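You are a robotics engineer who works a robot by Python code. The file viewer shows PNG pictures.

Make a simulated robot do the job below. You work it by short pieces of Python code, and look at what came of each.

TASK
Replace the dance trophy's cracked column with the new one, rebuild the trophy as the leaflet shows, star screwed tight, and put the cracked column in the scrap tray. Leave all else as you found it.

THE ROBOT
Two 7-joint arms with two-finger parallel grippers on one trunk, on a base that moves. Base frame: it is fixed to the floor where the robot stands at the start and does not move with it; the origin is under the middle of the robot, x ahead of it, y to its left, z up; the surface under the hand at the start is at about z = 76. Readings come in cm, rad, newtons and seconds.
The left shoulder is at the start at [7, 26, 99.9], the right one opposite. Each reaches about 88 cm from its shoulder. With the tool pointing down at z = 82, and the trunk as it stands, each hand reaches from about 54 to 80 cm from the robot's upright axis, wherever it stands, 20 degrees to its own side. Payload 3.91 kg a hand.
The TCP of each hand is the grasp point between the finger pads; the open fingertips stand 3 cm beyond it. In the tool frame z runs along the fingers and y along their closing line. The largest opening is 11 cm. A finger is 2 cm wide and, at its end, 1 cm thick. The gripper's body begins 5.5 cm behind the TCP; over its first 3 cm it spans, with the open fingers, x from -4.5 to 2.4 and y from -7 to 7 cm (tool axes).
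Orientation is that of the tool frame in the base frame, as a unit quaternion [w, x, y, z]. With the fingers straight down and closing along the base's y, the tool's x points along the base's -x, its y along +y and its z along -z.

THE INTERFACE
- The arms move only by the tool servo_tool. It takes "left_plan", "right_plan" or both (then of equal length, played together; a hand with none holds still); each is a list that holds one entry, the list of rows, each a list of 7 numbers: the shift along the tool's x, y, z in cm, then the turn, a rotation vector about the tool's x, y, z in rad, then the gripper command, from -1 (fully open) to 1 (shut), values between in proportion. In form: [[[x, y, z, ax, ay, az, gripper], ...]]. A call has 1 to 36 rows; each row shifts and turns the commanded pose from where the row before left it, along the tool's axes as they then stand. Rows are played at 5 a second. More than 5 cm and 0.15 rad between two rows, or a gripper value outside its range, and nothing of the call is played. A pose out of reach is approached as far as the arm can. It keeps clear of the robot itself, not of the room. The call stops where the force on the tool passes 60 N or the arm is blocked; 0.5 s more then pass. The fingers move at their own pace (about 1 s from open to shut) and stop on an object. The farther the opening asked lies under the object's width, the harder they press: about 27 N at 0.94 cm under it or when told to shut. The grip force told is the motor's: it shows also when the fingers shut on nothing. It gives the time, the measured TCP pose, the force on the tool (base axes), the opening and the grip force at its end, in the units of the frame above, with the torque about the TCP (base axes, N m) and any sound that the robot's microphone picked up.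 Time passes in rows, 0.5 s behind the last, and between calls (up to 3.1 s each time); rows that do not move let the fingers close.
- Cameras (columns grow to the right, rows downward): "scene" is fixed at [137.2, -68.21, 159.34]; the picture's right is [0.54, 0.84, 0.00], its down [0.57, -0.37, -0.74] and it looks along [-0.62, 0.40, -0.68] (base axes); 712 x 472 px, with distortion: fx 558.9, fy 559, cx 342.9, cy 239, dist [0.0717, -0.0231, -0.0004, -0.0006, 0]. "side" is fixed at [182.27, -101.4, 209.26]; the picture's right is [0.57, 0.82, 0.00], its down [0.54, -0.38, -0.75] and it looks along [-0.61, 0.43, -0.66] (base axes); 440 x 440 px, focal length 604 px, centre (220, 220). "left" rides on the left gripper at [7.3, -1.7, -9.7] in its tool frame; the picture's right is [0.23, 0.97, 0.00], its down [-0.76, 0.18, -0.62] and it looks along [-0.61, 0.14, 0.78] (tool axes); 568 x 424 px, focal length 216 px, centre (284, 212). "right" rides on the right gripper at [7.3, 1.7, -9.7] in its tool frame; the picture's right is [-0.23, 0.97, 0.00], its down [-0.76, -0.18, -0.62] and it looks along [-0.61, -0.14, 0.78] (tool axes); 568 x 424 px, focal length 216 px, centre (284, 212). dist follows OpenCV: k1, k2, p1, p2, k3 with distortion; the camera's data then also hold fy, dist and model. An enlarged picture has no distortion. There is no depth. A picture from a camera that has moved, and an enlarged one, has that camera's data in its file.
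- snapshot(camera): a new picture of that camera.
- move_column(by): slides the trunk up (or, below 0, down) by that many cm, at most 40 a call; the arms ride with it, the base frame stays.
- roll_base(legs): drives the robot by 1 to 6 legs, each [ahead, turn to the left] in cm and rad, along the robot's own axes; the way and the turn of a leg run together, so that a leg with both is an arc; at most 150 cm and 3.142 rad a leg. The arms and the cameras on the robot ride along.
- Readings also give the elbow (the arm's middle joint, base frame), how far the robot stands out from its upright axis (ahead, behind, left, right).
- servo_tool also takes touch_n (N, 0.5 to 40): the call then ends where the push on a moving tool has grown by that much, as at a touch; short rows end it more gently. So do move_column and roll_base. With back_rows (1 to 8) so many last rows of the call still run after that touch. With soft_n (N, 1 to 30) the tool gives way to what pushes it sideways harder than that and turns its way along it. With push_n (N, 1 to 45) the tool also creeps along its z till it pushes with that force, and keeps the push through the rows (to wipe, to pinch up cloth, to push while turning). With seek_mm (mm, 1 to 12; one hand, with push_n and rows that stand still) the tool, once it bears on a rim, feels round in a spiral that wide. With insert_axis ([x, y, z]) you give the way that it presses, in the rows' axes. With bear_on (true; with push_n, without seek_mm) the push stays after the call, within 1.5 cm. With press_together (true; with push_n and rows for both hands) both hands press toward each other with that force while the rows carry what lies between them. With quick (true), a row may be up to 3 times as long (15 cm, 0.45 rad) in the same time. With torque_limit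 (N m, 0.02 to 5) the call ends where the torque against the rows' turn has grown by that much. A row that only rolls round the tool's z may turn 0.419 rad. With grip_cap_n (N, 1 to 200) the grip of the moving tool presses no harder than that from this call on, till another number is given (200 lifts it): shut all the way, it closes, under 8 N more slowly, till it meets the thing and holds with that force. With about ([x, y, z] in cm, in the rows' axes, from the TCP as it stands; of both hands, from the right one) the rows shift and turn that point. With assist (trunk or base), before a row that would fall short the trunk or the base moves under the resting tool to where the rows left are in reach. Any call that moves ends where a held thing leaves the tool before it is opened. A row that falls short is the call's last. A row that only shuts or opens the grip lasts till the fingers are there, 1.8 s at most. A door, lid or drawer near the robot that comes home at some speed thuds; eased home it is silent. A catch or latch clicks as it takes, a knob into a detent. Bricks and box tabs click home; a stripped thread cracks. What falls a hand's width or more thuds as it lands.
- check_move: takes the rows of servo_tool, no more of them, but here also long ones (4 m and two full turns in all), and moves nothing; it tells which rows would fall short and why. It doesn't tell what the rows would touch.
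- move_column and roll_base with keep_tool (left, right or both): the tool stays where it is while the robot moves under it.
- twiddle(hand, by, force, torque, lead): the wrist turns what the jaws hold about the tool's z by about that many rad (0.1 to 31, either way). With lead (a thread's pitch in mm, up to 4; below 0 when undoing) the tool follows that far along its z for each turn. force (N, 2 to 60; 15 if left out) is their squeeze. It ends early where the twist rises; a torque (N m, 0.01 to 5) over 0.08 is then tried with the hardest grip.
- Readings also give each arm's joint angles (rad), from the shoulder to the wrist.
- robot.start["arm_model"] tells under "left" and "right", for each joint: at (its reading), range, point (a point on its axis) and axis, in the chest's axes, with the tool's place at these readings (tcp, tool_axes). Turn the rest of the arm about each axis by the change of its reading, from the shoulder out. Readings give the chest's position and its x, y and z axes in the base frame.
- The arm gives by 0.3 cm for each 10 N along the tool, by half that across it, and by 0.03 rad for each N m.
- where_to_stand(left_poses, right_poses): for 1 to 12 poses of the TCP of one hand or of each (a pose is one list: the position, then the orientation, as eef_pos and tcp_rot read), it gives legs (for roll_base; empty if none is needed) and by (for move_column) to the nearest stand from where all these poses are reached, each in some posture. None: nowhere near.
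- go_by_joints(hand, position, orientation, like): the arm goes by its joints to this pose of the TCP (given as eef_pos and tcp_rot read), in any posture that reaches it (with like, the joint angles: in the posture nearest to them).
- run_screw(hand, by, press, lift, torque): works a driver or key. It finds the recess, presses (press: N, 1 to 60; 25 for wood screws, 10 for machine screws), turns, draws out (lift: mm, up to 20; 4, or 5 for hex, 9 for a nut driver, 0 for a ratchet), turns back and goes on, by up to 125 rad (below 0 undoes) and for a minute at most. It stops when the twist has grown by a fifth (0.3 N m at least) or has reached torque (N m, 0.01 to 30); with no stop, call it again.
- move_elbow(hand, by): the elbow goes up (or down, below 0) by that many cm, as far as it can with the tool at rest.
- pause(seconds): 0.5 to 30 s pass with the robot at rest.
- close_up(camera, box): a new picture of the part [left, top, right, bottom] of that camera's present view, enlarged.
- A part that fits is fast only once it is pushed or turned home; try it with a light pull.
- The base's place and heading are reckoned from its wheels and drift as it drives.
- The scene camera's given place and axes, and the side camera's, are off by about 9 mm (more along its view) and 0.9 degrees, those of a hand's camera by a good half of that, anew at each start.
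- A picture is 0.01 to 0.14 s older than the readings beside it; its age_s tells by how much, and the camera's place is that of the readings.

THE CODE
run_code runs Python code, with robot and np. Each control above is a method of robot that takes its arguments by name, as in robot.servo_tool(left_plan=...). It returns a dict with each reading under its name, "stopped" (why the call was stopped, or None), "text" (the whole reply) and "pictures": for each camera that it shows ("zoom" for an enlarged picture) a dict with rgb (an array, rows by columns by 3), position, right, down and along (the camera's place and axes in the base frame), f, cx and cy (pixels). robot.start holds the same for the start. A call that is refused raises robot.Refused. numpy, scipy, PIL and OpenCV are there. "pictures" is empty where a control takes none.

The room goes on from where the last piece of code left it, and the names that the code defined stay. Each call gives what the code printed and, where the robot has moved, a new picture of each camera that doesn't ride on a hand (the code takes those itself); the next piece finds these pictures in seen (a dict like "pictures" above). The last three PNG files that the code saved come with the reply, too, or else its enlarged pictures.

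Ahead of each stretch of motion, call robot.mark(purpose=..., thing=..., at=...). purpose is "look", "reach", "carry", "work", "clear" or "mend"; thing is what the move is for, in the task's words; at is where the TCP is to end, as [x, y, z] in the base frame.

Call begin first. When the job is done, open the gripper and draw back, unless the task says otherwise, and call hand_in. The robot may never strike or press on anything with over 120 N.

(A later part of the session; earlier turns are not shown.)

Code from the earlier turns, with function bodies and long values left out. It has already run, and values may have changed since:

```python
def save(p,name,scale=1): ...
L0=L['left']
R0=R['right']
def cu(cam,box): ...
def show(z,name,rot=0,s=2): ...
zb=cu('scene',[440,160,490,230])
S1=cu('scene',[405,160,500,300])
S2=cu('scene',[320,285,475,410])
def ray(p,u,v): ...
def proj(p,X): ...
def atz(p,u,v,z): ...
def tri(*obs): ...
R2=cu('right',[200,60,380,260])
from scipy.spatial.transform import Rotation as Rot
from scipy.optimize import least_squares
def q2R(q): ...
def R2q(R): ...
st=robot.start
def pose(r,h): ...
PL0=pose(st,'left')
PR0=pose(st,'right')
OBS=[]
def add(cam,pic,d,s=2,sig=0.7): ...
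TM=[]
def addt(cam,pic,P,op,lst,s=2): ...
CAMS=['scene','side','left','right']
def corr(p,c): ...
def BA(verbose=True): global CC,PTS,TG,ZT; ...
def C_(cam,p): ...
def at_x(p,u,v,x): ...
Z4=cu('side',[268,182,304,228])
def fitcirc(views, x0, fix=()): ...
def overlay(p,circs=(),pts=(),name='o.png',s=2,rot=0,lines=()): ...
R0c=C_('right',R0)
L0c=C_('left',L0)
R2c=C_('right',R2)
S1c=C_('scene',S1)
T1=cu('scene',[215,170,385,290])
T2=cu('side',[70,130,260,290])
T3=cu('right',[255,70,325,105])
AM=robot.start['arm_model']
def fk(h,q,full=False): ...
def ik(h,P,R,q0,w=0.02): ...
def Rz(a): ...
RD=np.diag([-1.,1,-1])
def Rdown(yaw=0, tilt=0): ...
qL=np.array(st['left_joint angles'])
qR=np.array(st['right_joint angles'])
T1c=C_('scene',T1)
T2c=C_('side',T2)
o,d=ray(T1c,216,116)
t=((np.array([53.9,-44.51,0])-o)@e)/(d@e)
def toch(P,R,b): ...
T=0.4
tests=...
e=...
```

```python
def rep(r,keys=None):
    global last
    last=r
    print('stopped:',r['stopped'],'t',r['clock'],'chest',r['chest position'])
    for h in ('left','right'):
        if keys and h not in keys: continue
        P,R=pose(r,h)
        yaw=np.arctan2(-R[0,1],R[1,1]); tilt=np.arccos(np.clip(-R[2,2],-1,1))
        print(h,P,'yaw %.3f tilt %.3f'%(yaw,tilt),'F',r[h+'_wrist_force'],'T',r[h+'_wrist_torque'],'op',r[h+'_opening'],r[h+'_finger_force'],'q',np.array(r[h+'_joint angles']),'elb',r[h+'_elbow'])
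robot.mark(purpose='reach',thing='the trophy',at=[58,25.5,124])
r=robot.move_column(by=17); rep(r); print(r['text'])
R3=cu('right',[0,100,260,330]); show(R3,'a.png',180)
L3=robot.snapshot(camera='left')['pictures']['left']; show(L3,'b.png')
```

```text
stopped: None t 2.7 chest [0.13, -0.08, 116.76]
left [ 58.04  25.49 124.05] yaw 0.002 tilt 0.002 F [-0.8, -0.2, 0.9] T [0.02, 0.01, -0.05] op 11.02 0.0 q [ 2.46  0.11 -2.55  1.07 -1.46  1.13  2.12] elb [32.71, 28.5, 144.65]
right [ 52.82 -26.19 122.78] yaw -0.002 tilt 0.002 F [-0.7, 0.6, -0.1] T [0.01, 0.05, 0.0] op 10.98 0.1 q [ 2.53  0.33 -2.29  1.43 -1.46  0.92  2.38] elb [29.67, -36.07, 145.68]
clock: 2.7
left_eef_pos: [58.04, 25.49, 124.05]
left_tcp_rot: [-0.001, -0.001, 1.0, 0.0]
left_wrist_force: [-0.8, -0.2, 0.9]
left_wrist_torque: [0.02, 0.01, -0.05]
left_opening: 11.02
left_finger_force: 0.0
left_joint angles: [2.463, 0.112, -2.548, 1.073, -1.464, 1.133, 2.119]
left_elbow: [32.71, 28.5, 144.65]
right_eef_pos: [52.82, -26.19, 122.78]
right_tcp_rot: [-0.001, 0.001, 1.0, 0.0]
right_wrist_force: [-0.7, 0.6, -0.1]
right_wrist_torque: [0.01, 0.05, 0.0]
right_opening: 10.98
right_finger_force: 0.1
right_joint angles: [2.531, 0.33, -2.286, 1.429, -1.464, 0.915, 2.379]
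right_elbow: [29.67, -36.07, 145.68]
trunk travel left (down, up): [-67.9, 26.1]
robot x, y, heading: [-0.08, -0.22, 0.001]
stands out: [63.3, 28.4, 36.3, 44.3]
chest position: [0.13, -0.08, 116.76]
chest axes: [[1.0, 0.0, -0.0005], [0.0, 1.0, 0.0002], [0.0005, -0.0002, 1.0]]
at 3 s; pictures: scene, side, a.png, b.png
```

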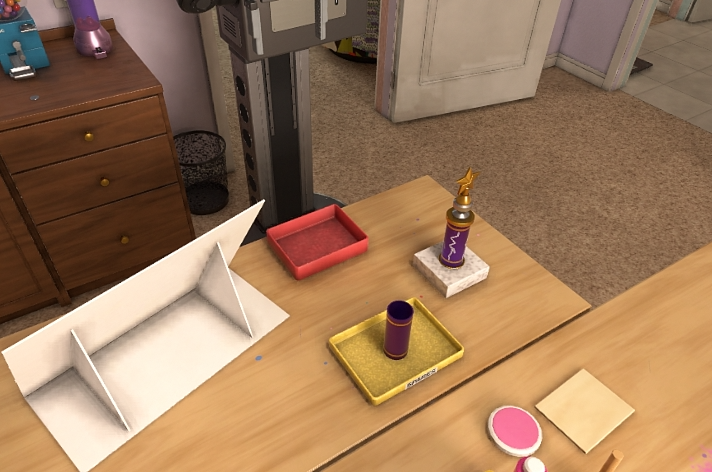

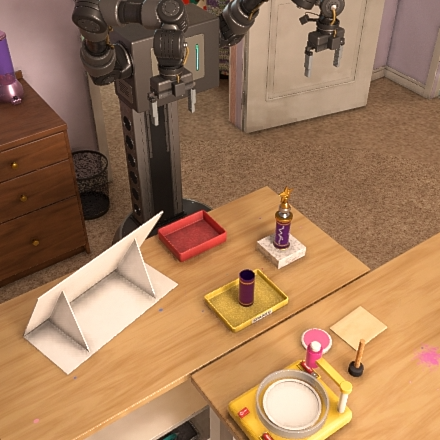

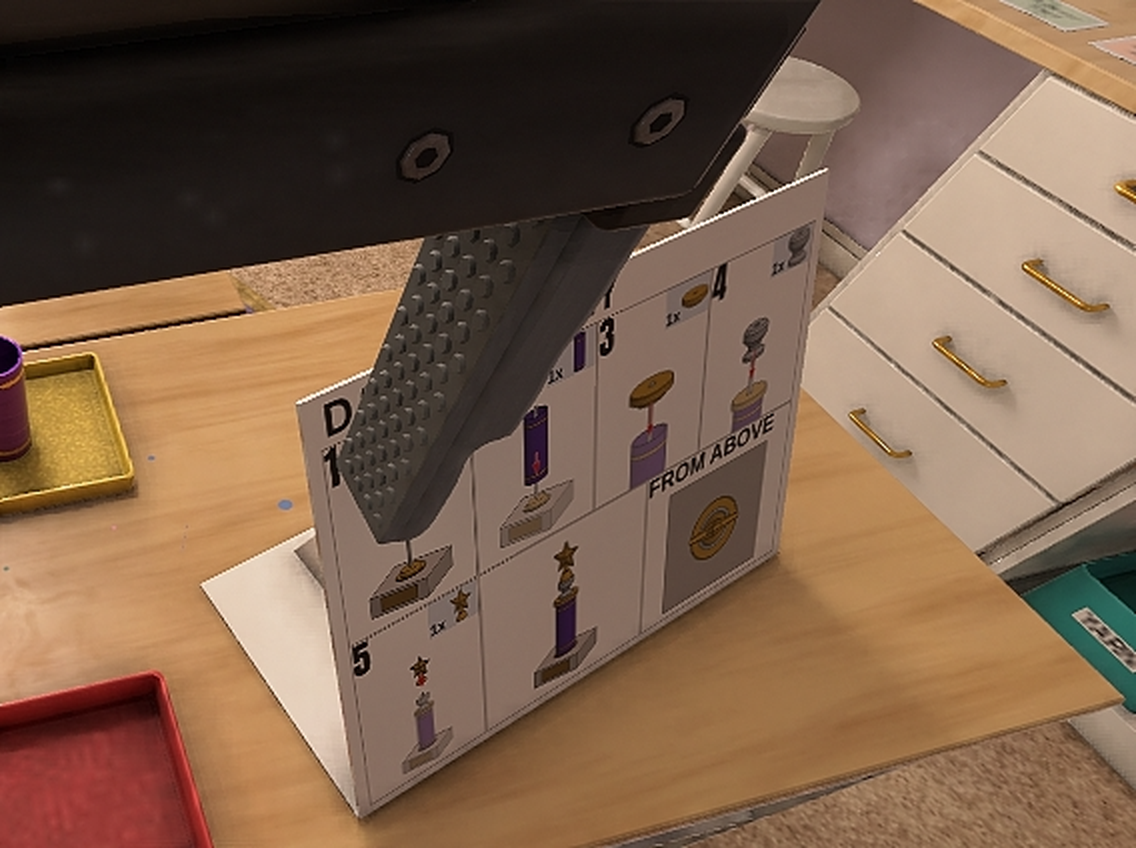

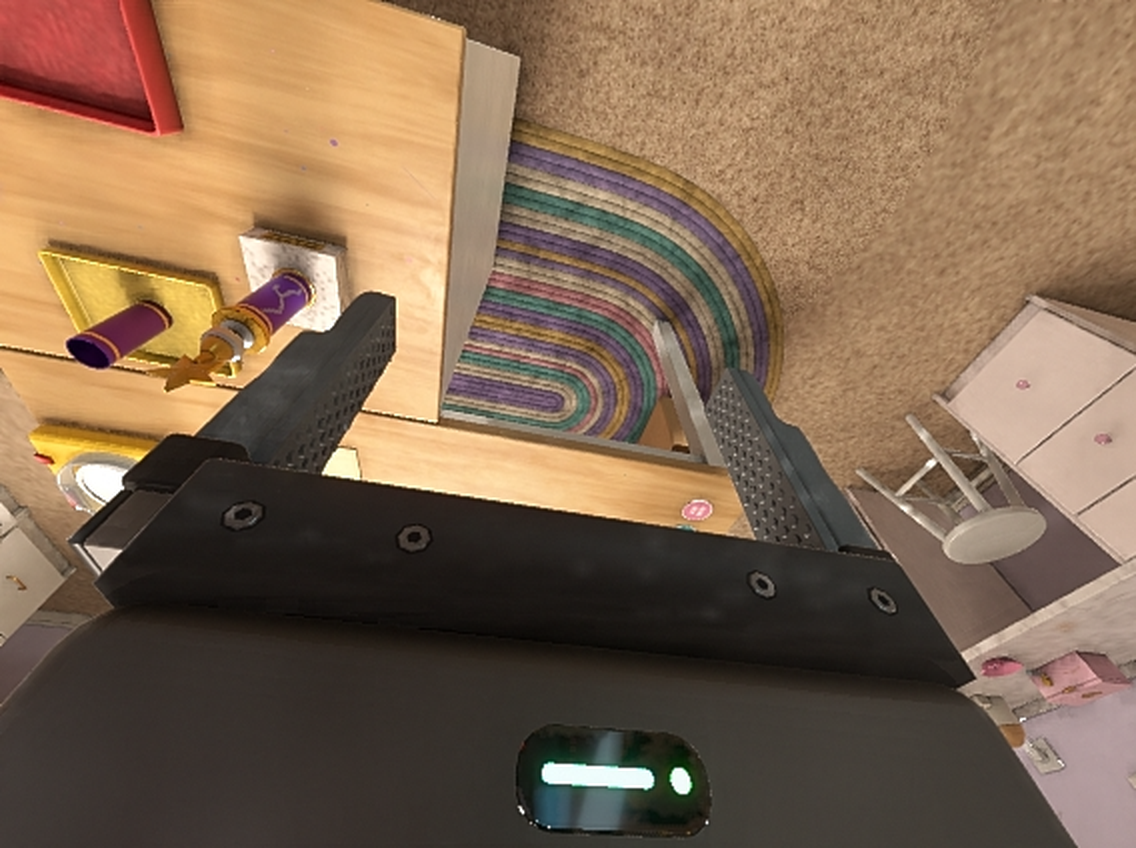

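```python
L4=cu('left',[20,55,200,205]); show(L4,'a.png')
L5=cu('left',[70,150,140,205]); show(L5,'b.png')
R4=cu('right',[190,70,410,250]); show(R4,'c.png')
```

```text
at 3 s; pictures: a.png, b.png, c.png
```

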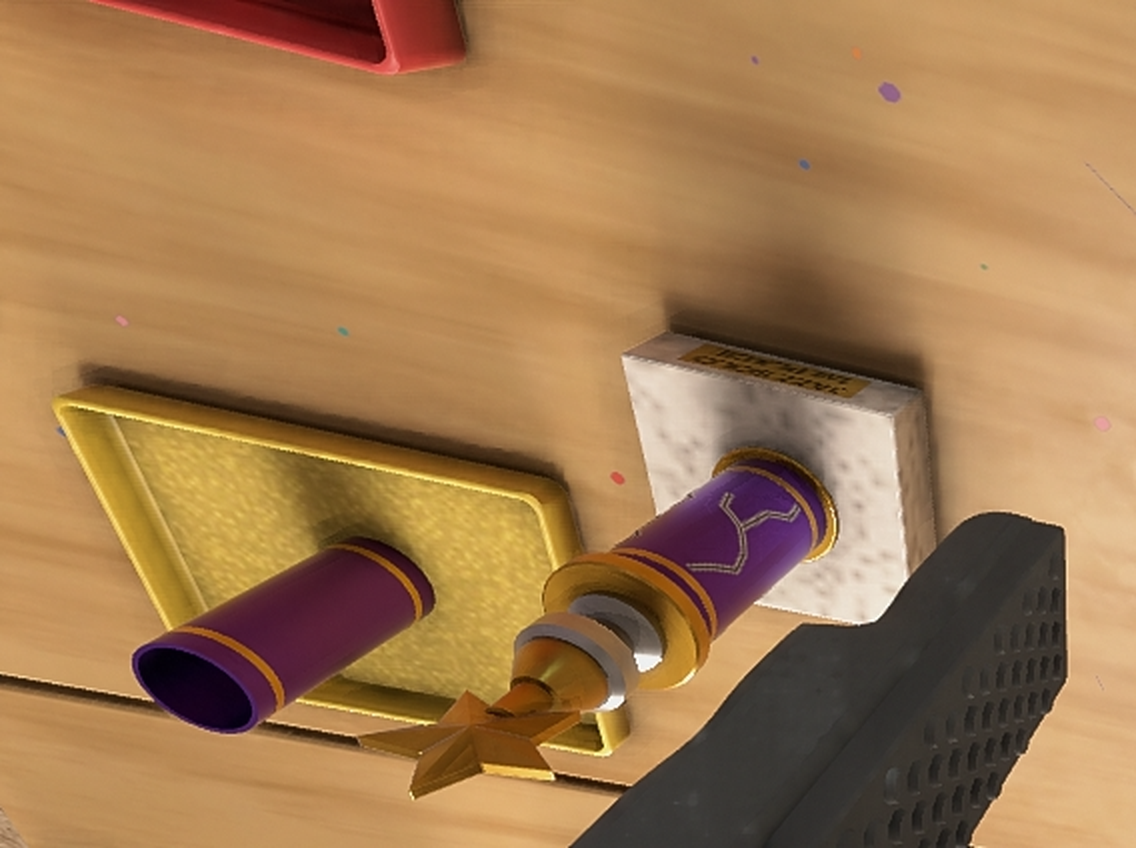

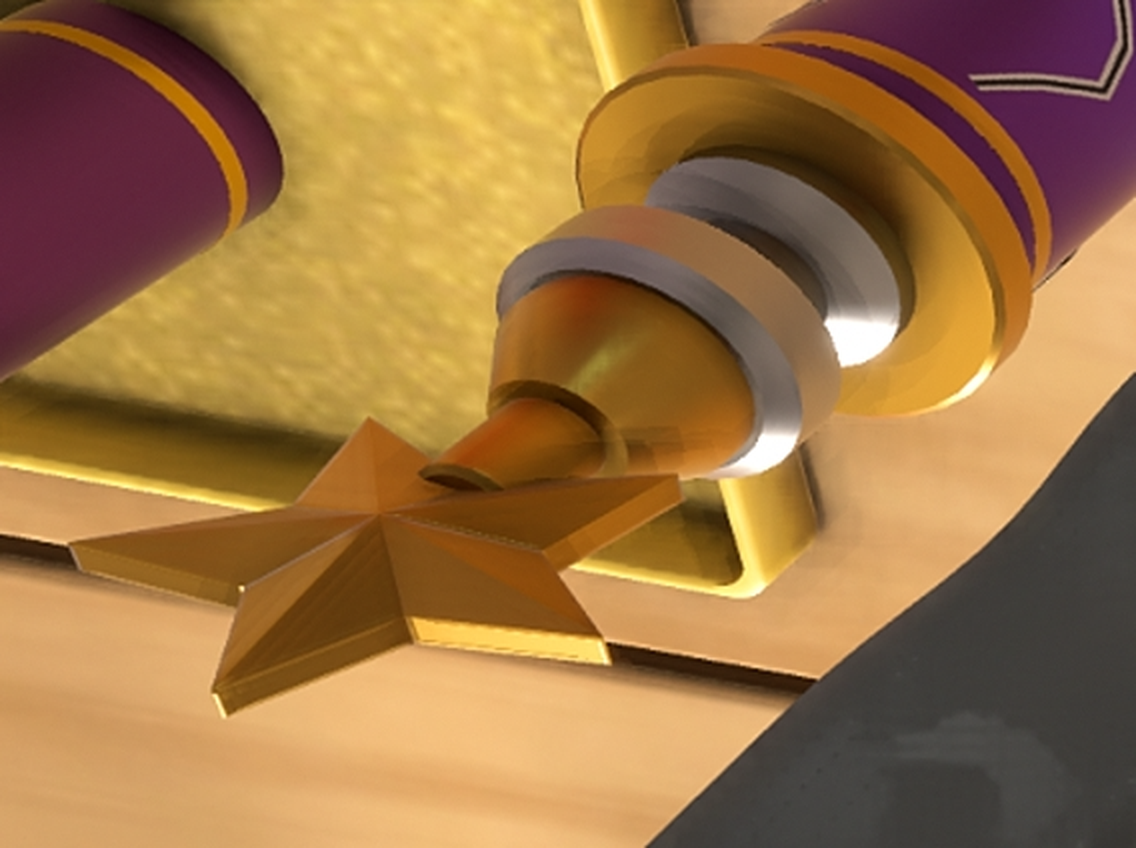

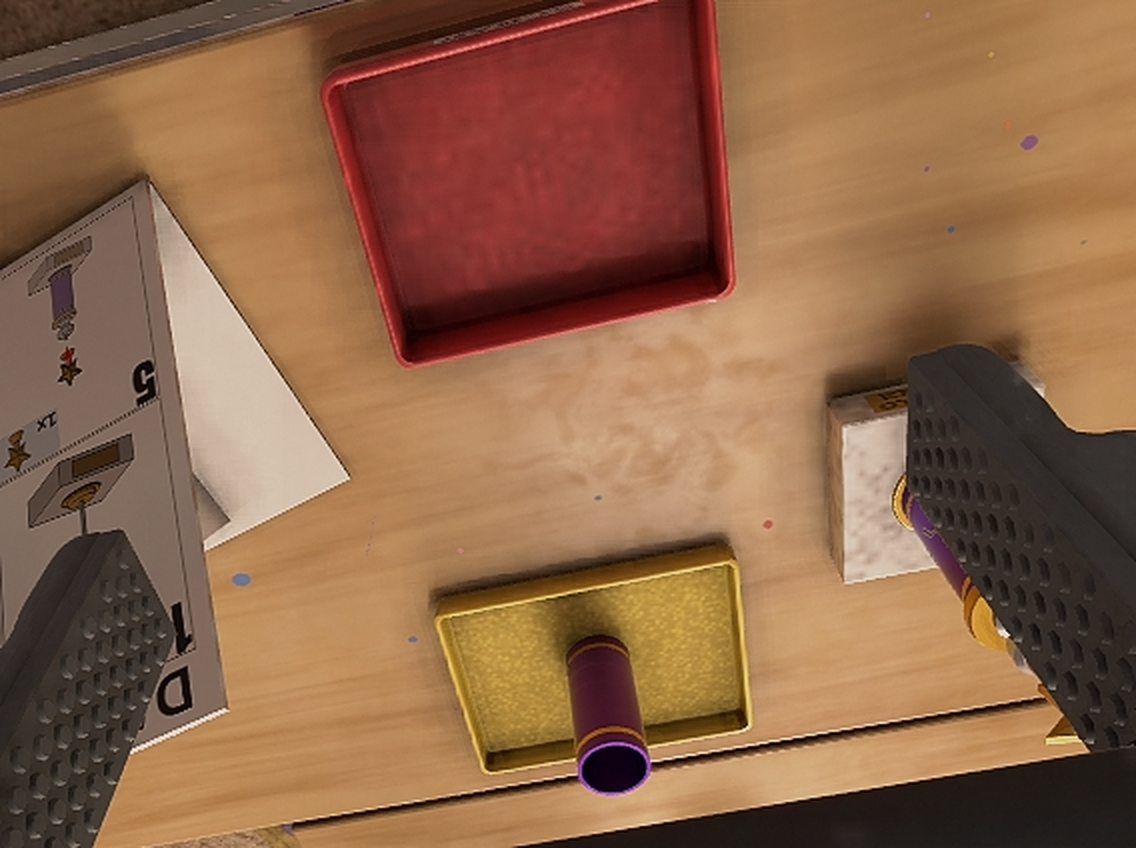

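```python
add('left',L4,dict(t_pb=(890,92),t_or=(857,53),t_ps=(755,60),t_bl=(804,164),t_gr=(984,267),t_rd=(618,478),t_te=(343,331),t_pk=(1103,424),t_pk2=(122,320),A=(622,355),D=(893,417),t_A=(668,331),t_D=(921,390)),sig=1.0)
add('right',R4,dict(t_pb=(1029,142),t_or=(1008,124),t_ps=(927,169),t_bl=(951,229),t_gr=(1084,242),t_rd=(768,524),t_te=(598,497),t_pk2=(460,551),t_bl2=(412,639),t_ye=(991,54),t_pks=(928,15),A=(843,425),B=(845,583)),sig=1.0)
add('left',L5,dict(s_top=(220,705),s_wm=(74,556),s_wp=(608,651),s_fp=(680,487)),sig=2.0)
add('scene',zb,dict(s_top=(624,78),s_wp=(731,129),s_wm=(475,233),s_fm=(493,372)),s=1.6,sig=1.5)
add('side',Z4,dict(s_top=(454,74),s_wp=(586,118),s_wm=(302,248),s_fm=(339,392)),sig=1.5)
OBS=[o for o in OBS if o[2]!='s_fp']
s=BA()
for n in ['A','B','C','D','s_top','s_wm','s_wp','s_fm']: print(n,PTS[n])
newtop=fitcirc([(C_('scene',S2),[(633,195),(650,150),(725,118),(800,145),(834,200),(810,250),(735,272),(665,250)],2),(C_('right',R4),[(578,768),(590,746),(615,740),(642,747),(651,766),(640,787),(615,795),(589,788)],2),(C_('left',L4),[(132,664),(150,645),(200,651),(245,683),(258,712),(225,733),(175,717),(143,690)],2)],[89.9,-27.1,87.3,2.25]);print(newtop)
PRE={id(o[1]) for o in OBS}|{id(t[1]) for t in TM}
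robot.mark(purpose='reach',thing='the trophy',at=[78.8,17.5,124])
r=robot.roll_base(legs=[[18.3,-0.12]]); rep(r); print(r['robot x, y, heading'])
```

```text
rms 0.75 zt 75.92 g [ 0.96  0.12  3.03  2.26  2.59  4.72 -6.34]
scene [ 0.3   0.48 -0.71] [-1.58 -0.55 -0.73]
side [0.87 0.34 0.03] [-0.92 -0.13 -0.06]
left [-0.82  0.17  0.08] [-0.22 -0.24 -0.13]
right [0.21 0.47 0.39] [-0.27  0.27 -0.17]
[(('left', 't_te'), np.float64(-2.6)), (('left', 'A'), np.float64(-2.2)), (('left', 't_A'), np.float64(2.6)), (('left', 't_D'), np.float64(2.8)), ('scene', np.float64(-2.9))]
A [ 74.25 -10.82  79.51]
B [ 84.94 -10.96  79.58]
C [85.04  0.   79.49]
D [74.93 -0.58 78.43]
s_top [ 79.65  -5.59 102.8 ]
s_wm [ 79.65  -8.43 100.75]
s_wp [ 79.68  -2.77 100.74]
s_fm [79.86 -7.55 97.65]
(array([ 89.89, -27.17,  87.37,   2.28]), np.float64(0.231))
stopped: None t 4.6 chest [18.27, -1.11, 116.74]
left [ 78.76  17.47 123.94] yaw -0.116 tilt 0.003 F [-0.6, 0.5, 0.4] T [-0.01, 0.01, 0.01] op 11.02 0.0 q [ 2.46  0.11 -2.55  1.07 -1.46  1.13  2.12] elb [53.67, 23.59, 144.77]
right [ 67.54 -33.43 122.65] yaw -0.118 tilt 0.004 F [0.1, -0.4, -0.3] T [0.05, -0.01, 0.03] op 10.98 0.0 q [ 2.53  0.33 -2.29  1.43 -1.47  0.92  2.38] elb [43.36, -40.43, 145.75]
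[18.01, -1.2, -0.119]
at 5 s; pictures: scene, side
```

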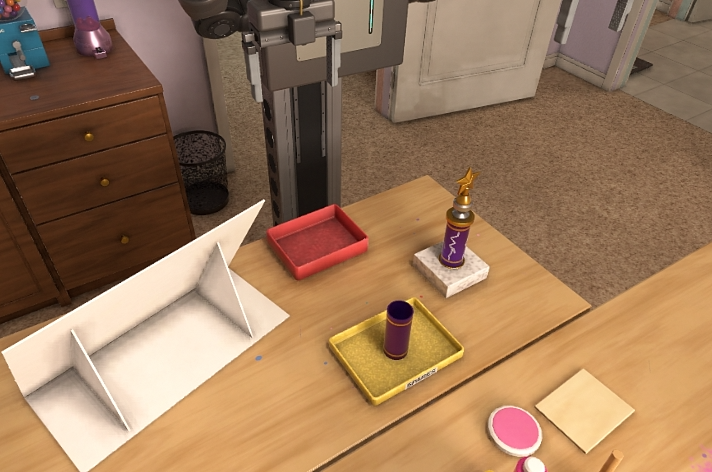

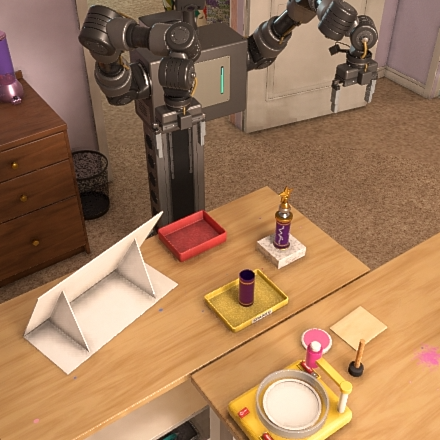

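```python
L6f=robot.snapshot(camera='left')['pictures']['left']
R6f=robot.snapshot(camera='right')['pictures']['right']
show(L6f,'a.png');show(R6f,'b.png')
G3=cu('scene',[235,20,355,115]); show(G3,'c.png')
P1L=pose(last,'left');P1R=pose(last,'right')
```

```text
at 5 s; pictures: a.png, b.png, c.png
```

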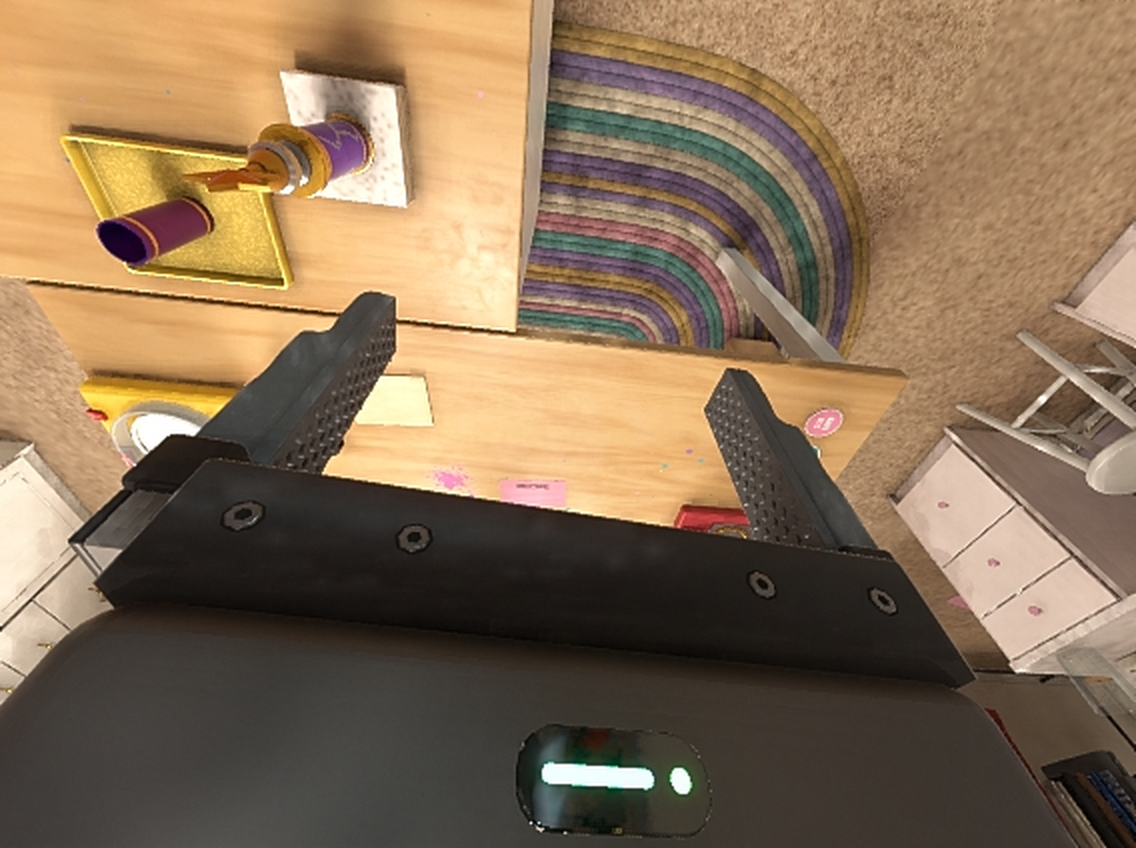

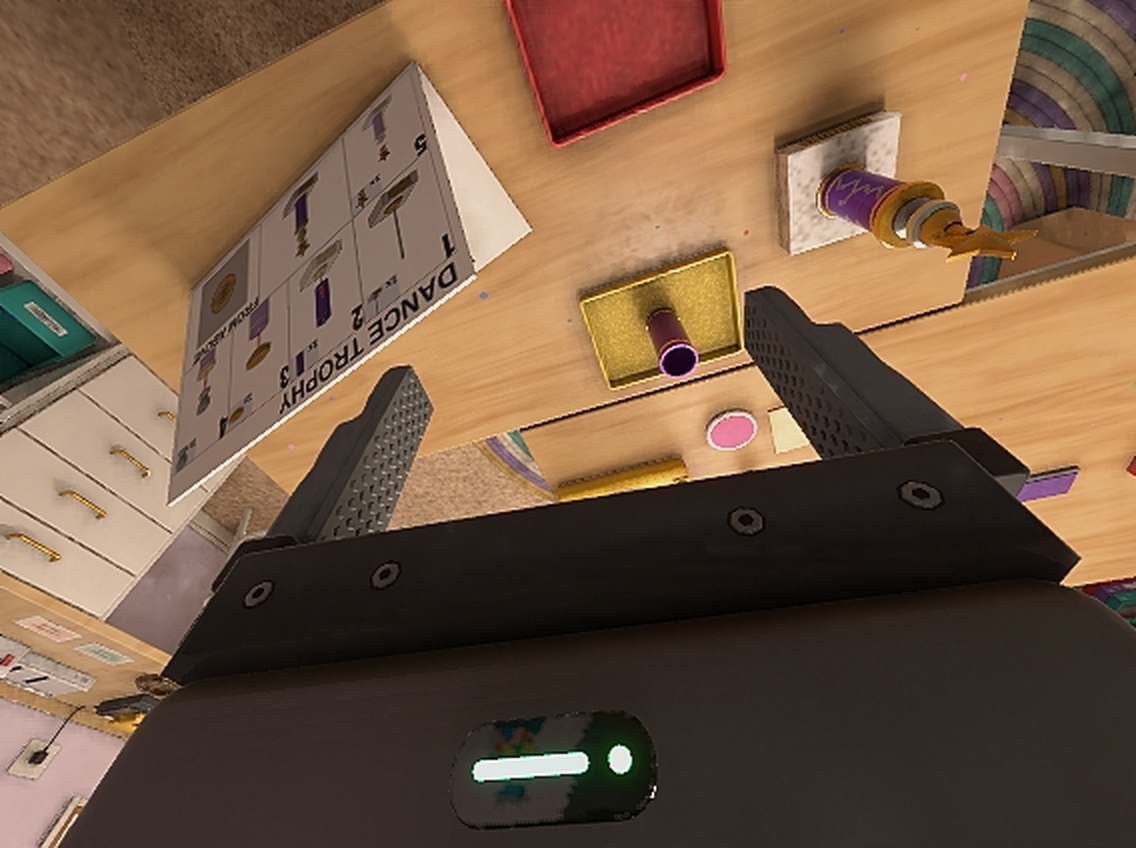

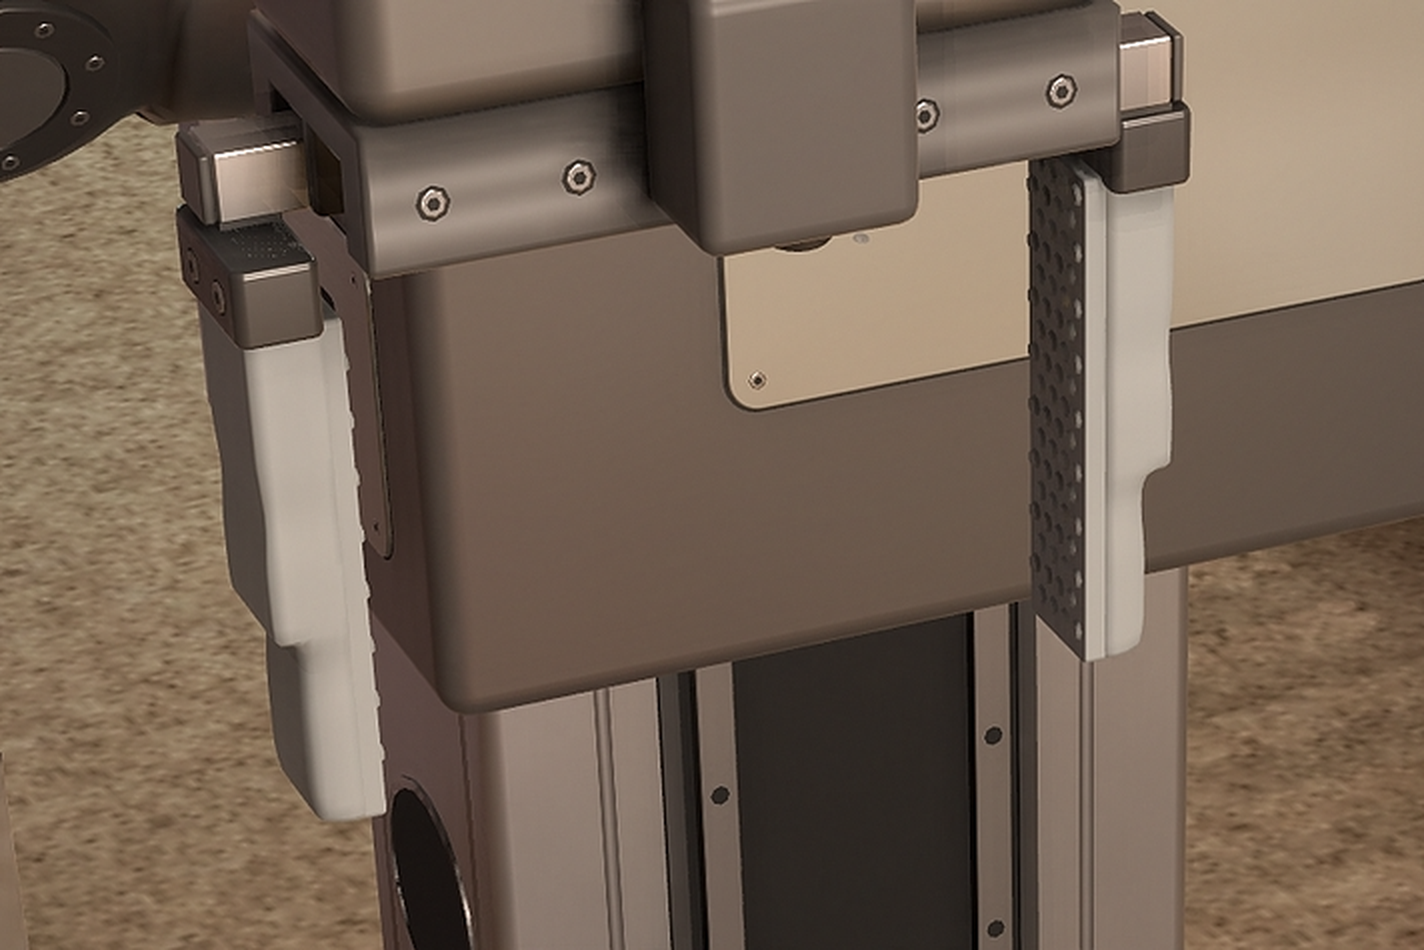

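```python
L6=cu('left',[70,0,250,134]); show(L6,'a.png')
R6=cu('right',[360,5,530,135]); show(R6,'b.png')
R7=cu('right',[180,50,280,150]); show(R7,'c.png',180)
```

```text
at 5 s; pictures: a.png, b.png, c.png
```

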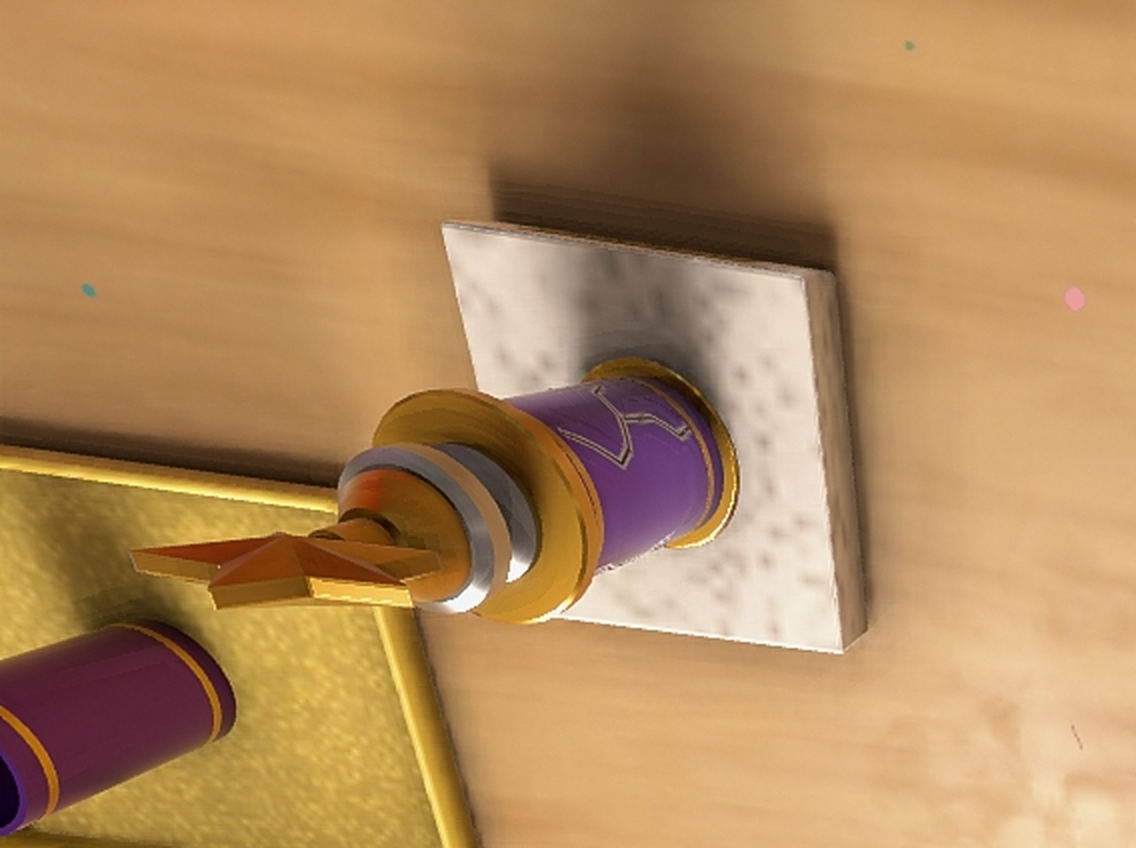

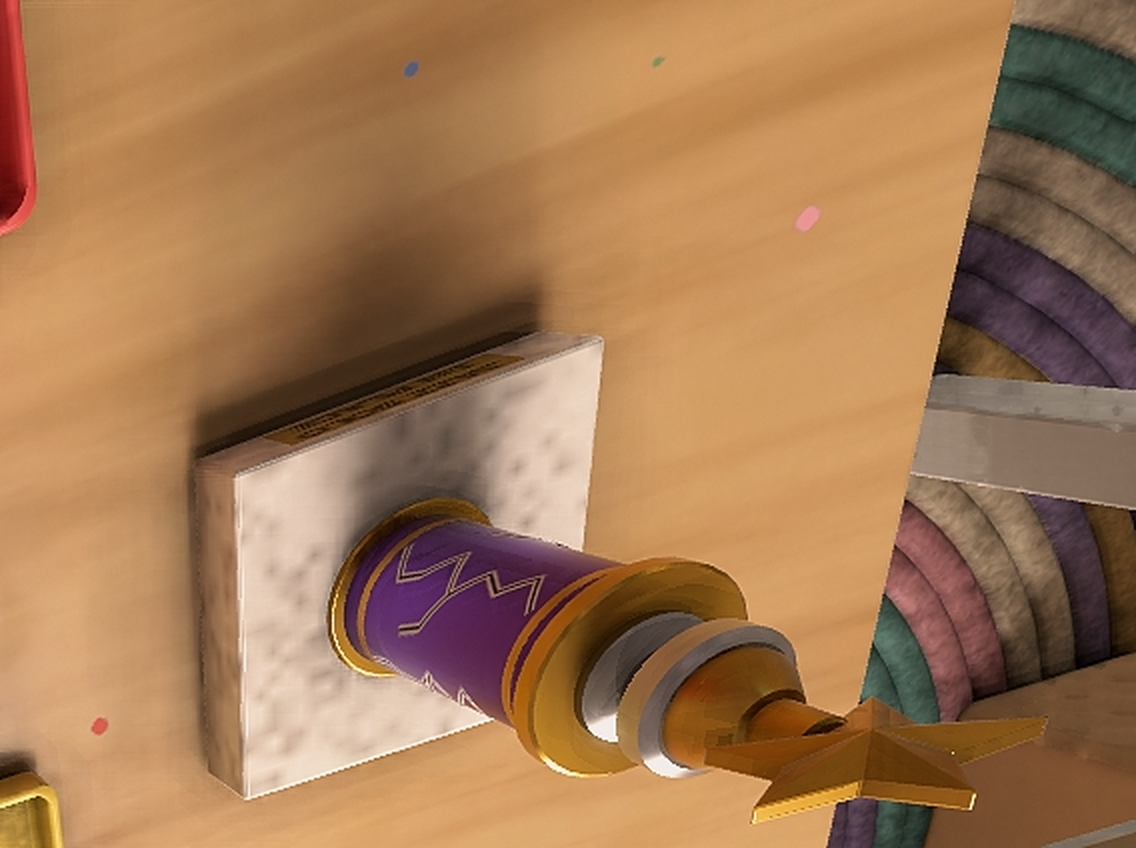

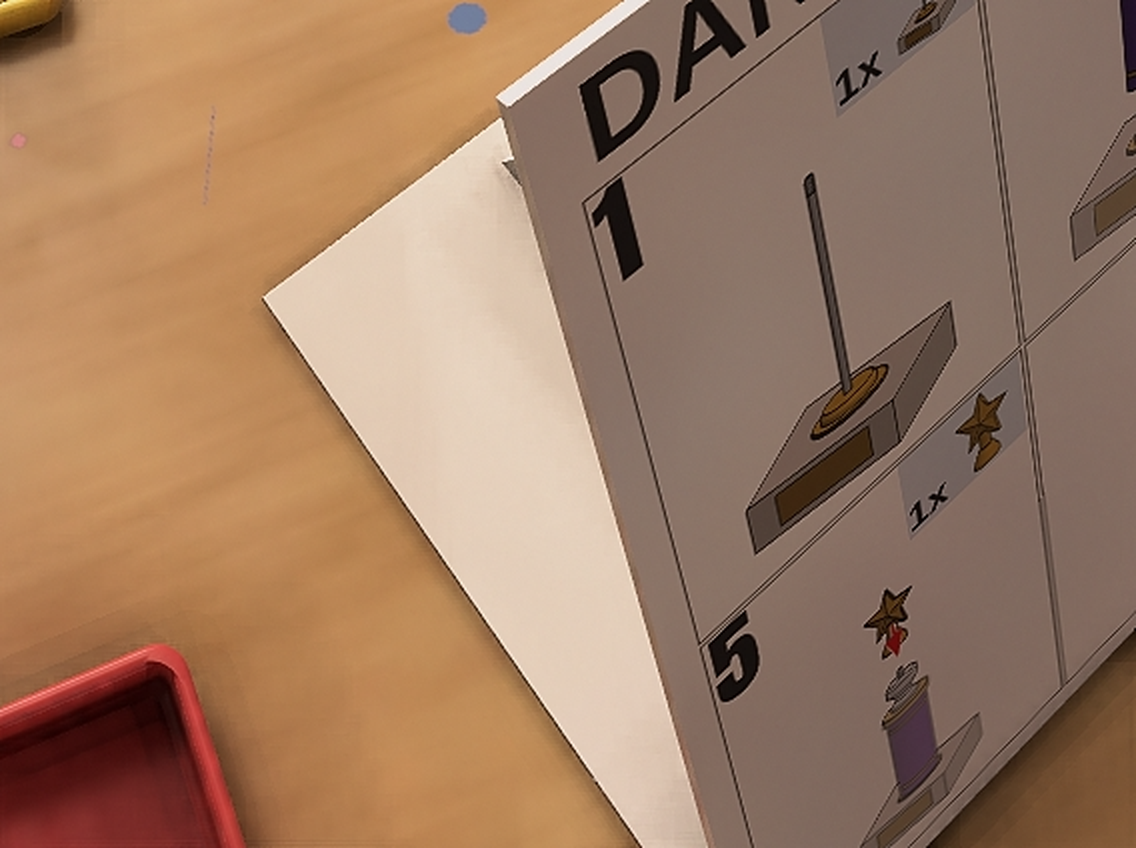

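```python
add('left',L6,dict(t_gr=(910,46),t_te=(88,290),t_pk=(1075,299),A=(442,223),D=(804,277),C=(841,652),t_D=(833,272),t_C=(867,630),s_top=(212,598),s_wm=(134,561),s_wp=(412,595)),sig=1.0)
add('right',R6,dict(t_bl=(411,69),t_gr=(658,62),t_pk=(807,218),t_rd=(100,726),A=(236,474),B=(246,798),D=(603,339),t_A=(199,461),t_B=(211,769),s_top=(974,800),s_wm=(754,814),s_wp=(1046,727)),sig=1.0)
add('right',R7,dict(t_pk2=(1136-18,848-141)),sig=1.5)
addt('scene',G3,P1R,11,[('tip',-1,1,1087,661),('tip',1,1,1036,615),('tip',-1,-1,386,812)])
MOUNT={'left':np.array([7.3,-1.7,-9.7]),'right':np.array([7.3,1.7,-9.7])}
# nominal camera axes in the tool frame
def camM(p): return np.array([p['right'],p['down'],p['along']],float).T
NOM={'left':PL0[1].T@camM(L0),'right':PR0[1].T@camM(R0)}
MOUNT={'left':PL0[1].T@(L0['position']-PL0[0]),'right':PR0[1].T@(R0['position']-PR0[0])}
print(MOUNT)
def tcp_of(cam,p):
    R=camM(p)@NOM[cam].T; return p['position']-R@MOUNT[cam],R
STN=[]
def station(P,R):
    for i,(a,b) in enumerate(STN):
        if np.linalg.norm(a-P)<0.12 and np.abs(b-R).max()<0.006: return i
    STN.append((P,R));return len(STN)-1
CEN=np.array([79.6,-5.5,0])
def xf(p,M,t):
    q=dict(p)
    for k in('right','down','along'): q[k]=M@np.array(p[k])
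    q['position']=M@np.array(p['position'])+t;return q
def driftT(d):
    M=Rz(d[2]);return M,CEN-M@CEN+[d[0],d[1],0]
def stT(i,e):
    M=Rot.from_rotvec(e[:3]).as_matrix();c=STN[i][0];return M,c-M@c+e[3:]
def BA(verbose=True):
    global CC,PTS,ZT,TG,DR,SE
    names=sorted({o[2] for o in OBS})
    pst={id(o[1]):station(*tcp_of(o[0],o[1])) for o in OBS if o[0] in NOM}
    tst=[station(*t[2]) for t in TM]
    ns=len(STN)
    x0=[np.concatenate([CC[c] for c in CAMS]),[ZT],TG,np.zeros(3),np.zeros(6*ns)]
    for n in names:
        ob=[(o[1],o[3],o[4]) for o in OBS if o[2]==n]
        X=PTS[n] if n in PTS else atz(*ob[0],76) if (n.startswith('t_') or len(ob)<2) else tri(*ob)[0]
        x0.append(X)
    x0=np.concatenate(x0);o0=35+6*ns
    def f(x,det=False):
        cc={c:x[6*i:6*i+6] for i,c in enumerate(CAMS)}; zt=x[24]; g=x[25:32];d=x[32:35];se=x[35:o0].reshape(-1,6)
        P={n:x[o0+3*i:o0+3+3*i] for i,n in enumerate(names)}
        r=[];lab=[];cache={};DM=driftT(d);ST=[stT(i,se[i]) for i in range(ns)]
        for cam,pic,n,u,v,sg in OBS:
            if id(pic) not in cache:
                q=corr(pic,cc[cam])
                if cam in NOM: q=xf(q,*ST[pst[id(pic)]])
                if cam not in NOM or id(pic) in PRE: q=xf(q,*DM)
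                cache[id(pic)]=q
            r+=list((proj(cache[id(pic)],P[n])-[u,v])/sg);lab+=[(cam,n)]*2
        for (cam,pic,(tp,tR),op,kind,sx,sy,u,v),si in zip(TM,tst):
            if kind=='tip': X=[sx*g[0],sy*(op/2+g[1]),g[2]]
            else: X=[g[3]*sx,sy*(g[4] if kind=='s1' else g[5]),g[6]]
            X=tp+tR@np.array(X);q=corr(pic,cc[cam])
            if cam not in NOM:
                X=ST[si][0]@X+ST[si][1]
                if id(pic) not in PRE: q=xf(q,*DM)
            r+=list((proj(q,X)-[u,v])/(1.5 if cam in('scene','side') else 0.8));lab+=[(cam,kind,sx,sy)]*2
        for n in names:
            if n.startswith('t_'): r.append((P[n][2]-zt)/0.03);lab.append(n)
        for c in CAMS:
            k=1 if c in('scene','side') else 0.6
            r+=list(cc[c][:3]/(0.011*k))+list(cc[c][3:]/(np.array([.55,.55,.9])*k));lab+=[c]*6
        r+=[(g[0]-1)/0.1,g[1]/0.1,(g[2]-3)/0.1,(g[3]-2.3)/.3,(zt-76)/1];lab+=['g']*5
        r+=list(d/[.5,.5,.01]);lab+=['d']*3
        r+=list((se/[.002,.002,.002,.06,.06,.06]).ravel());lab+=['st']*(6*ns)
        return (np.array(r),lab,cc,P,zt,g,d,se) if det else np.array(r)
    s=least_squares(f,x0,loss='soft_l1',f_scale=2,x_scale='jac',max_nfev=25)
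    r,lab,CC,PTS,ZT,TG,DR,SE=f(s.x,True)
    if verbose:
        print('rms',np.sqrt(np.mean(r**2)).round(2),'zt',ZT.round(2),'g',TG.round(2),'drift',DR[:2],round(DR[2],4))
        for c in CAMS: print(c,np.degrees(CC[c][:3]).round(2),CC[c][3:].round(2))
        print([(l,round(float(v),1)) for l,v in zip(lab,r) if abs(v)>2.2])
    return s
def C_(cam,p):
    q=corr(p,CC[cam])
    if cam in NOM:
        P,R=tcp_of(cam,p)
        for i,(a,b) in enumerate(STN[:len(SE)]):
            if np.linalg.norm(a-P)<0.12 and np.abs(b-R).max()<0.006: q=xf(q,*stT(i,SE[i]));break
    if cam not in NOM or id(p) in PRE: q=xf(q,*driftT(DR))
    return q
import time;t0=time.time();s=BA();print(time.time()-t0,len(STN));print(SE*[1000,1000,1000,1,1,1])
for n in ['A','B','C','D','s_top','s_wm','s_wp','s_fm']: print(n,PTS[n])
print(np.mean([PTS[k] for k in 'ABCD'],0))
```

```text
{'left': array([ 7.29, -1.41, -9.93]), 'right': array([ 7.24,  1.58, -9.69])}
rms 0.46 zt 76.0 g [ 0.95  0.08  3.02  2.25  2.54  4.62 -6.33] drift [-0.15 -0.19] -0.0023
scene [ 0.49  0.19 -0.56] [-1.08 -0.3  -0.52]
side [0.98 0.03 0.27] [0.05 0.11 0.32]
left [-0.42  0.13 -0.05] [-0.21 -0.15  0.02]
right [0.43 0.45 0.28] [-0.27  0.32 -0.05]
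[]
11.060203790664673 6
[[-1.7   0.58 -1.08 -0.03 -0.07  0.03]
 [-0.29 -0.83  0.46 -0.01  0.01  0.03]
 [ 1.06 -0.04  0.44  0.01  0.04 -0.01]
 [ 0.87 -1.43  0.24  0.03  0.02 -0.  ]
 [ 1.99 -0.04 -0.49  0.    0.04 -0.02]
 [-1.1   1.51  0.14  0.   -0.04 -0.02]]
A [ 73.9  -11.05  79.56]
B [ 84.59 -11.18  79.57]
C [84.78 -0.36 79.58]
D [74.01 -0.24 79.49]
s_top [ 79.4   -5.69 102.69]
s_wm [ 79.37  -8.5  100.64]
s_wp [ 79.42  -2.87 100.63]
s_fm [79.5  -7.6  97.48]
[79.32 -5.71 79.55]
at 5 s; pictures: none, as the robot has not moved
```

```python
for h,p,P in (('left',L6f,P1L),('right',R6f,P1R)):
    print(h,P[1].T@(p['position']-P[0]),np.round(P[1].T@camM(p),3).T, np.round(NOM[h].T,3))
r=robot.snapshot(camera='left');print(r['text'])
```

```text
left [ 7.29 -1.65 -9.85] [[ 0.23  0.97  0.  ]
 [-0.76  0.18 -0.62]
 [-0.61  0.14  0.78]] [[ 0.23  0.97 -0.  ]
 [-0.76  0.17 -0.62]
 [-0.61  0.14  0.78]]
right [ 7.35  1.6  -9.65] [[-0.23  0.97 -0.  ]
 [-0.76 -0.18 -0.62]
 [-0.61 -0.14  0.78]] [[-0.23  0.97  0.  ]
 [-0.76 -0.18 -0.62]
 [-0.61 -0.14  0.78]]
taken
at 5 s; pictures: none, as the robot has not moved
```

```python
MOUNT={'left':np.array([7.3,-1.7,-9.7]),'right':np.array([7.3,1.7,-9.7])}
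def orth(M):
    u,_,v=np.linalg.svd(M);return u@v
# nominal axes: symmetric for the two hands
Sy=np.diag([1,-1,1.]);Sx=np.diag([-1,1,1.])
Ml=(PL0[1].T@camM(L0)+P1L[1].T@camM(L6f)+Sy@(PR0[1].T@camM(R0)+P1R[1].T@camM(R6f))@Sx)/4
Ml[2,0]=0;Ml=orth(Ml);NOM={'left':Ml,'right':Sy@Ml@Sx};print(np.round(Ml.T,4).tolist())
TM=[(c,p,(tcp_of(c,p) if c in NOM else P),*rest) for c,p,P,*rest in TM]
STN=[];s=BA();print(SE*[1000,1000,1000,1,1,1])
for n in ['A','B','C','D','s_top','s_wm','s_wp','s_fm']: print(n,PTS[n])
print(np.mean([PTS[k] for k in 'ABCD'],0))
for h,p,P in (('left',L0,PL0),('right',R0,PR0),('left',L6f,P1L),('right',R6f,P1R)):
    a,b=tcp_of(h,p);print(h,a-P[0],1000*Rot.from_matrix(b@P[1].T).as_rotvec())
```

```text
[[0.2257, 0.9742, 0.0001], [-0.762, 0.1767, -0.623], [-0.6069, 0.1405, 0.7822]]
rms 0.48 zt 75.8 g [ 0.95  0.1   3.03  2.27  2.54  4.63 -6.36] drift [-0.23 -0.12] -0.002
scene [ 0.51  0.17 -0.58] [-1.02 -0.12 -0.94]
side [1.   0.03 0.25] [ 0.09  0.32 -0.42]
left [-0.37  0.18  0.02] [ 0.07  0.07 -0.16]
right [0.52 0.53 0.26] [-0.4   0.39 -0.03]
[]
[[-1.13  1.42 -1.22 -0.03 -0.08 -0.01]
 [ 0.38 -0.4   1.11 -0.03  0.02  0.03]
 [ 0.8  -0.36  0.43 -0.   -0.   -0.03]
 [ 1.62 -1.63  0.39  0.02  0.03  0.01]
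 [ 1.62 -0.13 -0.08  0.    0.03 -0.04]
 [-0.13  1.41  0.27  0.   -0.01  0.03]
 [-0.11 -0.02  0.09  0.   -0.01 -0.01]
 [ 0.09 -0.13 -0.    0.03  0.04  0.03]
 [-0.67 -0.12 -0.38 -0.   -0.02 -0.01]]
A [ 73.91 -10.92  79.39]
B [ 84.65 -11.04  79.39]
C [84.84 -0.17 79.41]
D [74.01 -0.03 79.33]
s_top [ 79.47  -5.56 102.65]
s_wm [ 79.44  -8.4  100.59]
s_wp [ 79.48  -2.73 100.57]
s_fm [79.55 -7.46 97.4 ]
[79.35 -5.54 79.38]
left [0.01 0.31 0.23] [ 1.77 -0.07 -0.84]
right [ 0.05 -0.13 -0.02] [-0.15  0.69  0.1 ]
left [0.01 0.02 0.14] [-1.27  1.12 -1.16]
right [-0.05 -0.1  -0.04] [ 0.73 -1.77 -2.1 ]
at 5 s; pictures: none, as the robot has not moved
```

```python
AX=np.array([79.42,-5.56]);ZB=79.4
G=lambda op: float(np.clip(1-2*op/11,-1,1))
# state: x,y,z,yaw,tilt,grip
CMD={'left':np.array([78.76,17.48,123.98,-0.118,0,-1.]),'right':np.array([67.52,-33.47,122.68,-0.118,0,-1.])}
LOG={'left':[],'right':[]}
def dense(wps,blend=4.0):
    W=[np.array(w,float) for w in wps]
    ln=lambda a,b:max(np.linalg.norm((b-a)[:3]),np.linalg.norm((b-a)[3:5])*15,1e-6)
    out=[W[0]]
    for i in range(1,len(W)):
        if i<len(W)-1:
            bl=blend[i-1] if np.ndim(blend) else blend
            a=W[i]+(W[i-1]-W[i])*min(.5,bl/ln(W[i-1],W[i]));b=W[i]+(W[i+1]-W[i])*min(.5,bl/ln(W[i],W[i+1]))
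            out+=list(np.linspace(out[-1],a,30)[1:])
            out+=[(1-t)**2*a+2*t*(1-t)*W[i]+t*t*b for t in np.linspace(0,1,30)[1:]]
        else: out+=list(np.linspace(out[-1],W[i],30)[1:])
    return np.array(out)
def path(h,wps,v=3.2,w=0.135,n=None,blend=4.0,ramp=2.5):
    D=dense([CMD[h]]+list(wps),blend);d=np.diff(D,axis=0)
    c=np.maximum(np.maximum(np.linalg.norm(d[:,:3],axis=1)/v,np.linalg.norm(d[:,3:5],axis=1)/w),1e-9)
    s=np.r_[0,np.cumsum(c)]
    prof=lambda N:np.minimum(1,np.minimum(np.arange(N)+.75,N-np.arange(N)-.25)/ramp)
    N=1
    while prof(N).sum()<s[-1]:N+=1
    if n: N=max(N,n)
    u=np.cumsum(prof(N));u=u/u[-1]*s[-1]
    return np.array([np.interp(u,s,D[:,k]) for k in range(6)]).T
def rows(h,S):
    p=CMD[h];out=[]
    for s in S:
        Ra=Rdown(p[3],p[4]);Rb=Rdown(s[3],s[4])
        row=np.r_[Ra.T@(s[:3]-p[:3]),Rot.from_matrix(Ra.T@Rb).as_rotvec(),s[5]]
        row[np.abs(row)<1e-9]=0
        out.append([float(x) for x in row]);p=s
    return [out]
def meas(r,h):
    P,R=pose(r,h);yaw=np.arctan2(-R[0,1],R[1,1]);yaw+=2*np.pi*np.round((CMD[h][3]-yaw)/2/np.pi)
    zl=Rz(-yaw)@R[:,2];return np.r_[P,yaw,np.arctan2(zl[0],-zl[2])]
def play(left=None,right=None,quiet=False,**kw):
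    global last
    S={h:np.array(s) for h,s in(('left',left),('right',right)) if s is not None}
    r=robot.servo_tool(**{h+'_plan':rows(h,s) for h,s in S.items()},**kw);last=r
    for h,s in S.items(): CMD[h]=s[-1].copy()
    if not quiet: tell(r,S.keys())
    return r
def tell(r,hs=('left','right')):
    extra=[l for l in r['text'].split('\n') if not any(l.startswith(k) for k in('left_','right_','clock','trunk travel','robot x','stands out','chest'))]
    print('t',r['clock'],'stopped',r['stopped'],'chest z',r['chest position'][2],extra)
    for h in hs:
        m=meas(r,h);e=m-CMD[h][:5];LOG[h].append(e)
        print(' ',h,'at',m,'err',e[:3],np.round(1000*e[3:]),'F',r[h+'_wrist_force'],'T',r[h+'_wrist_torque'],'op',r[h+'_opening'],r[h+'_finger_force'],'q',np.array(r[h+'_joint angles']))
def check(left=None,right=None):
    print(robot.check_move(**{h+'_plan':rows(h,np.array(s)) for h,s in(('left',left),('right',right)) if s is not None})['text'])
HY,HT=0.5,0.82
def holdpose(dz=0,back=0):
    d=np.array([np.cos(HY),np.sin(HY),0]);c=np.r_[AX,ZB+dz]-(2.2+back)*d
    return np.r_[c-Rdown(HY,HT)@[0.95,0,3],HY,HT,G(6.6)]
wr=[holdpose(7,5.5),holdpose(1.2)]
wl=[[AX[0],AX[1]+2,111,-1.45,0,G(5.2)],[*AX,107.2,-np.pi/2,0,G(5)]]
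Sr=path('right',wr,blend=7);Sl=path('left',wl,n=len(Sr));print(len(Sr),len(Sl));print(Sr[-1])
check(Sl,Sr)
```

```text
18 18
[76.13 -7.36 83.34  0.5   0.82 -0.2 ]
every row is in reach
at 5 s; pictures: scene, side
```

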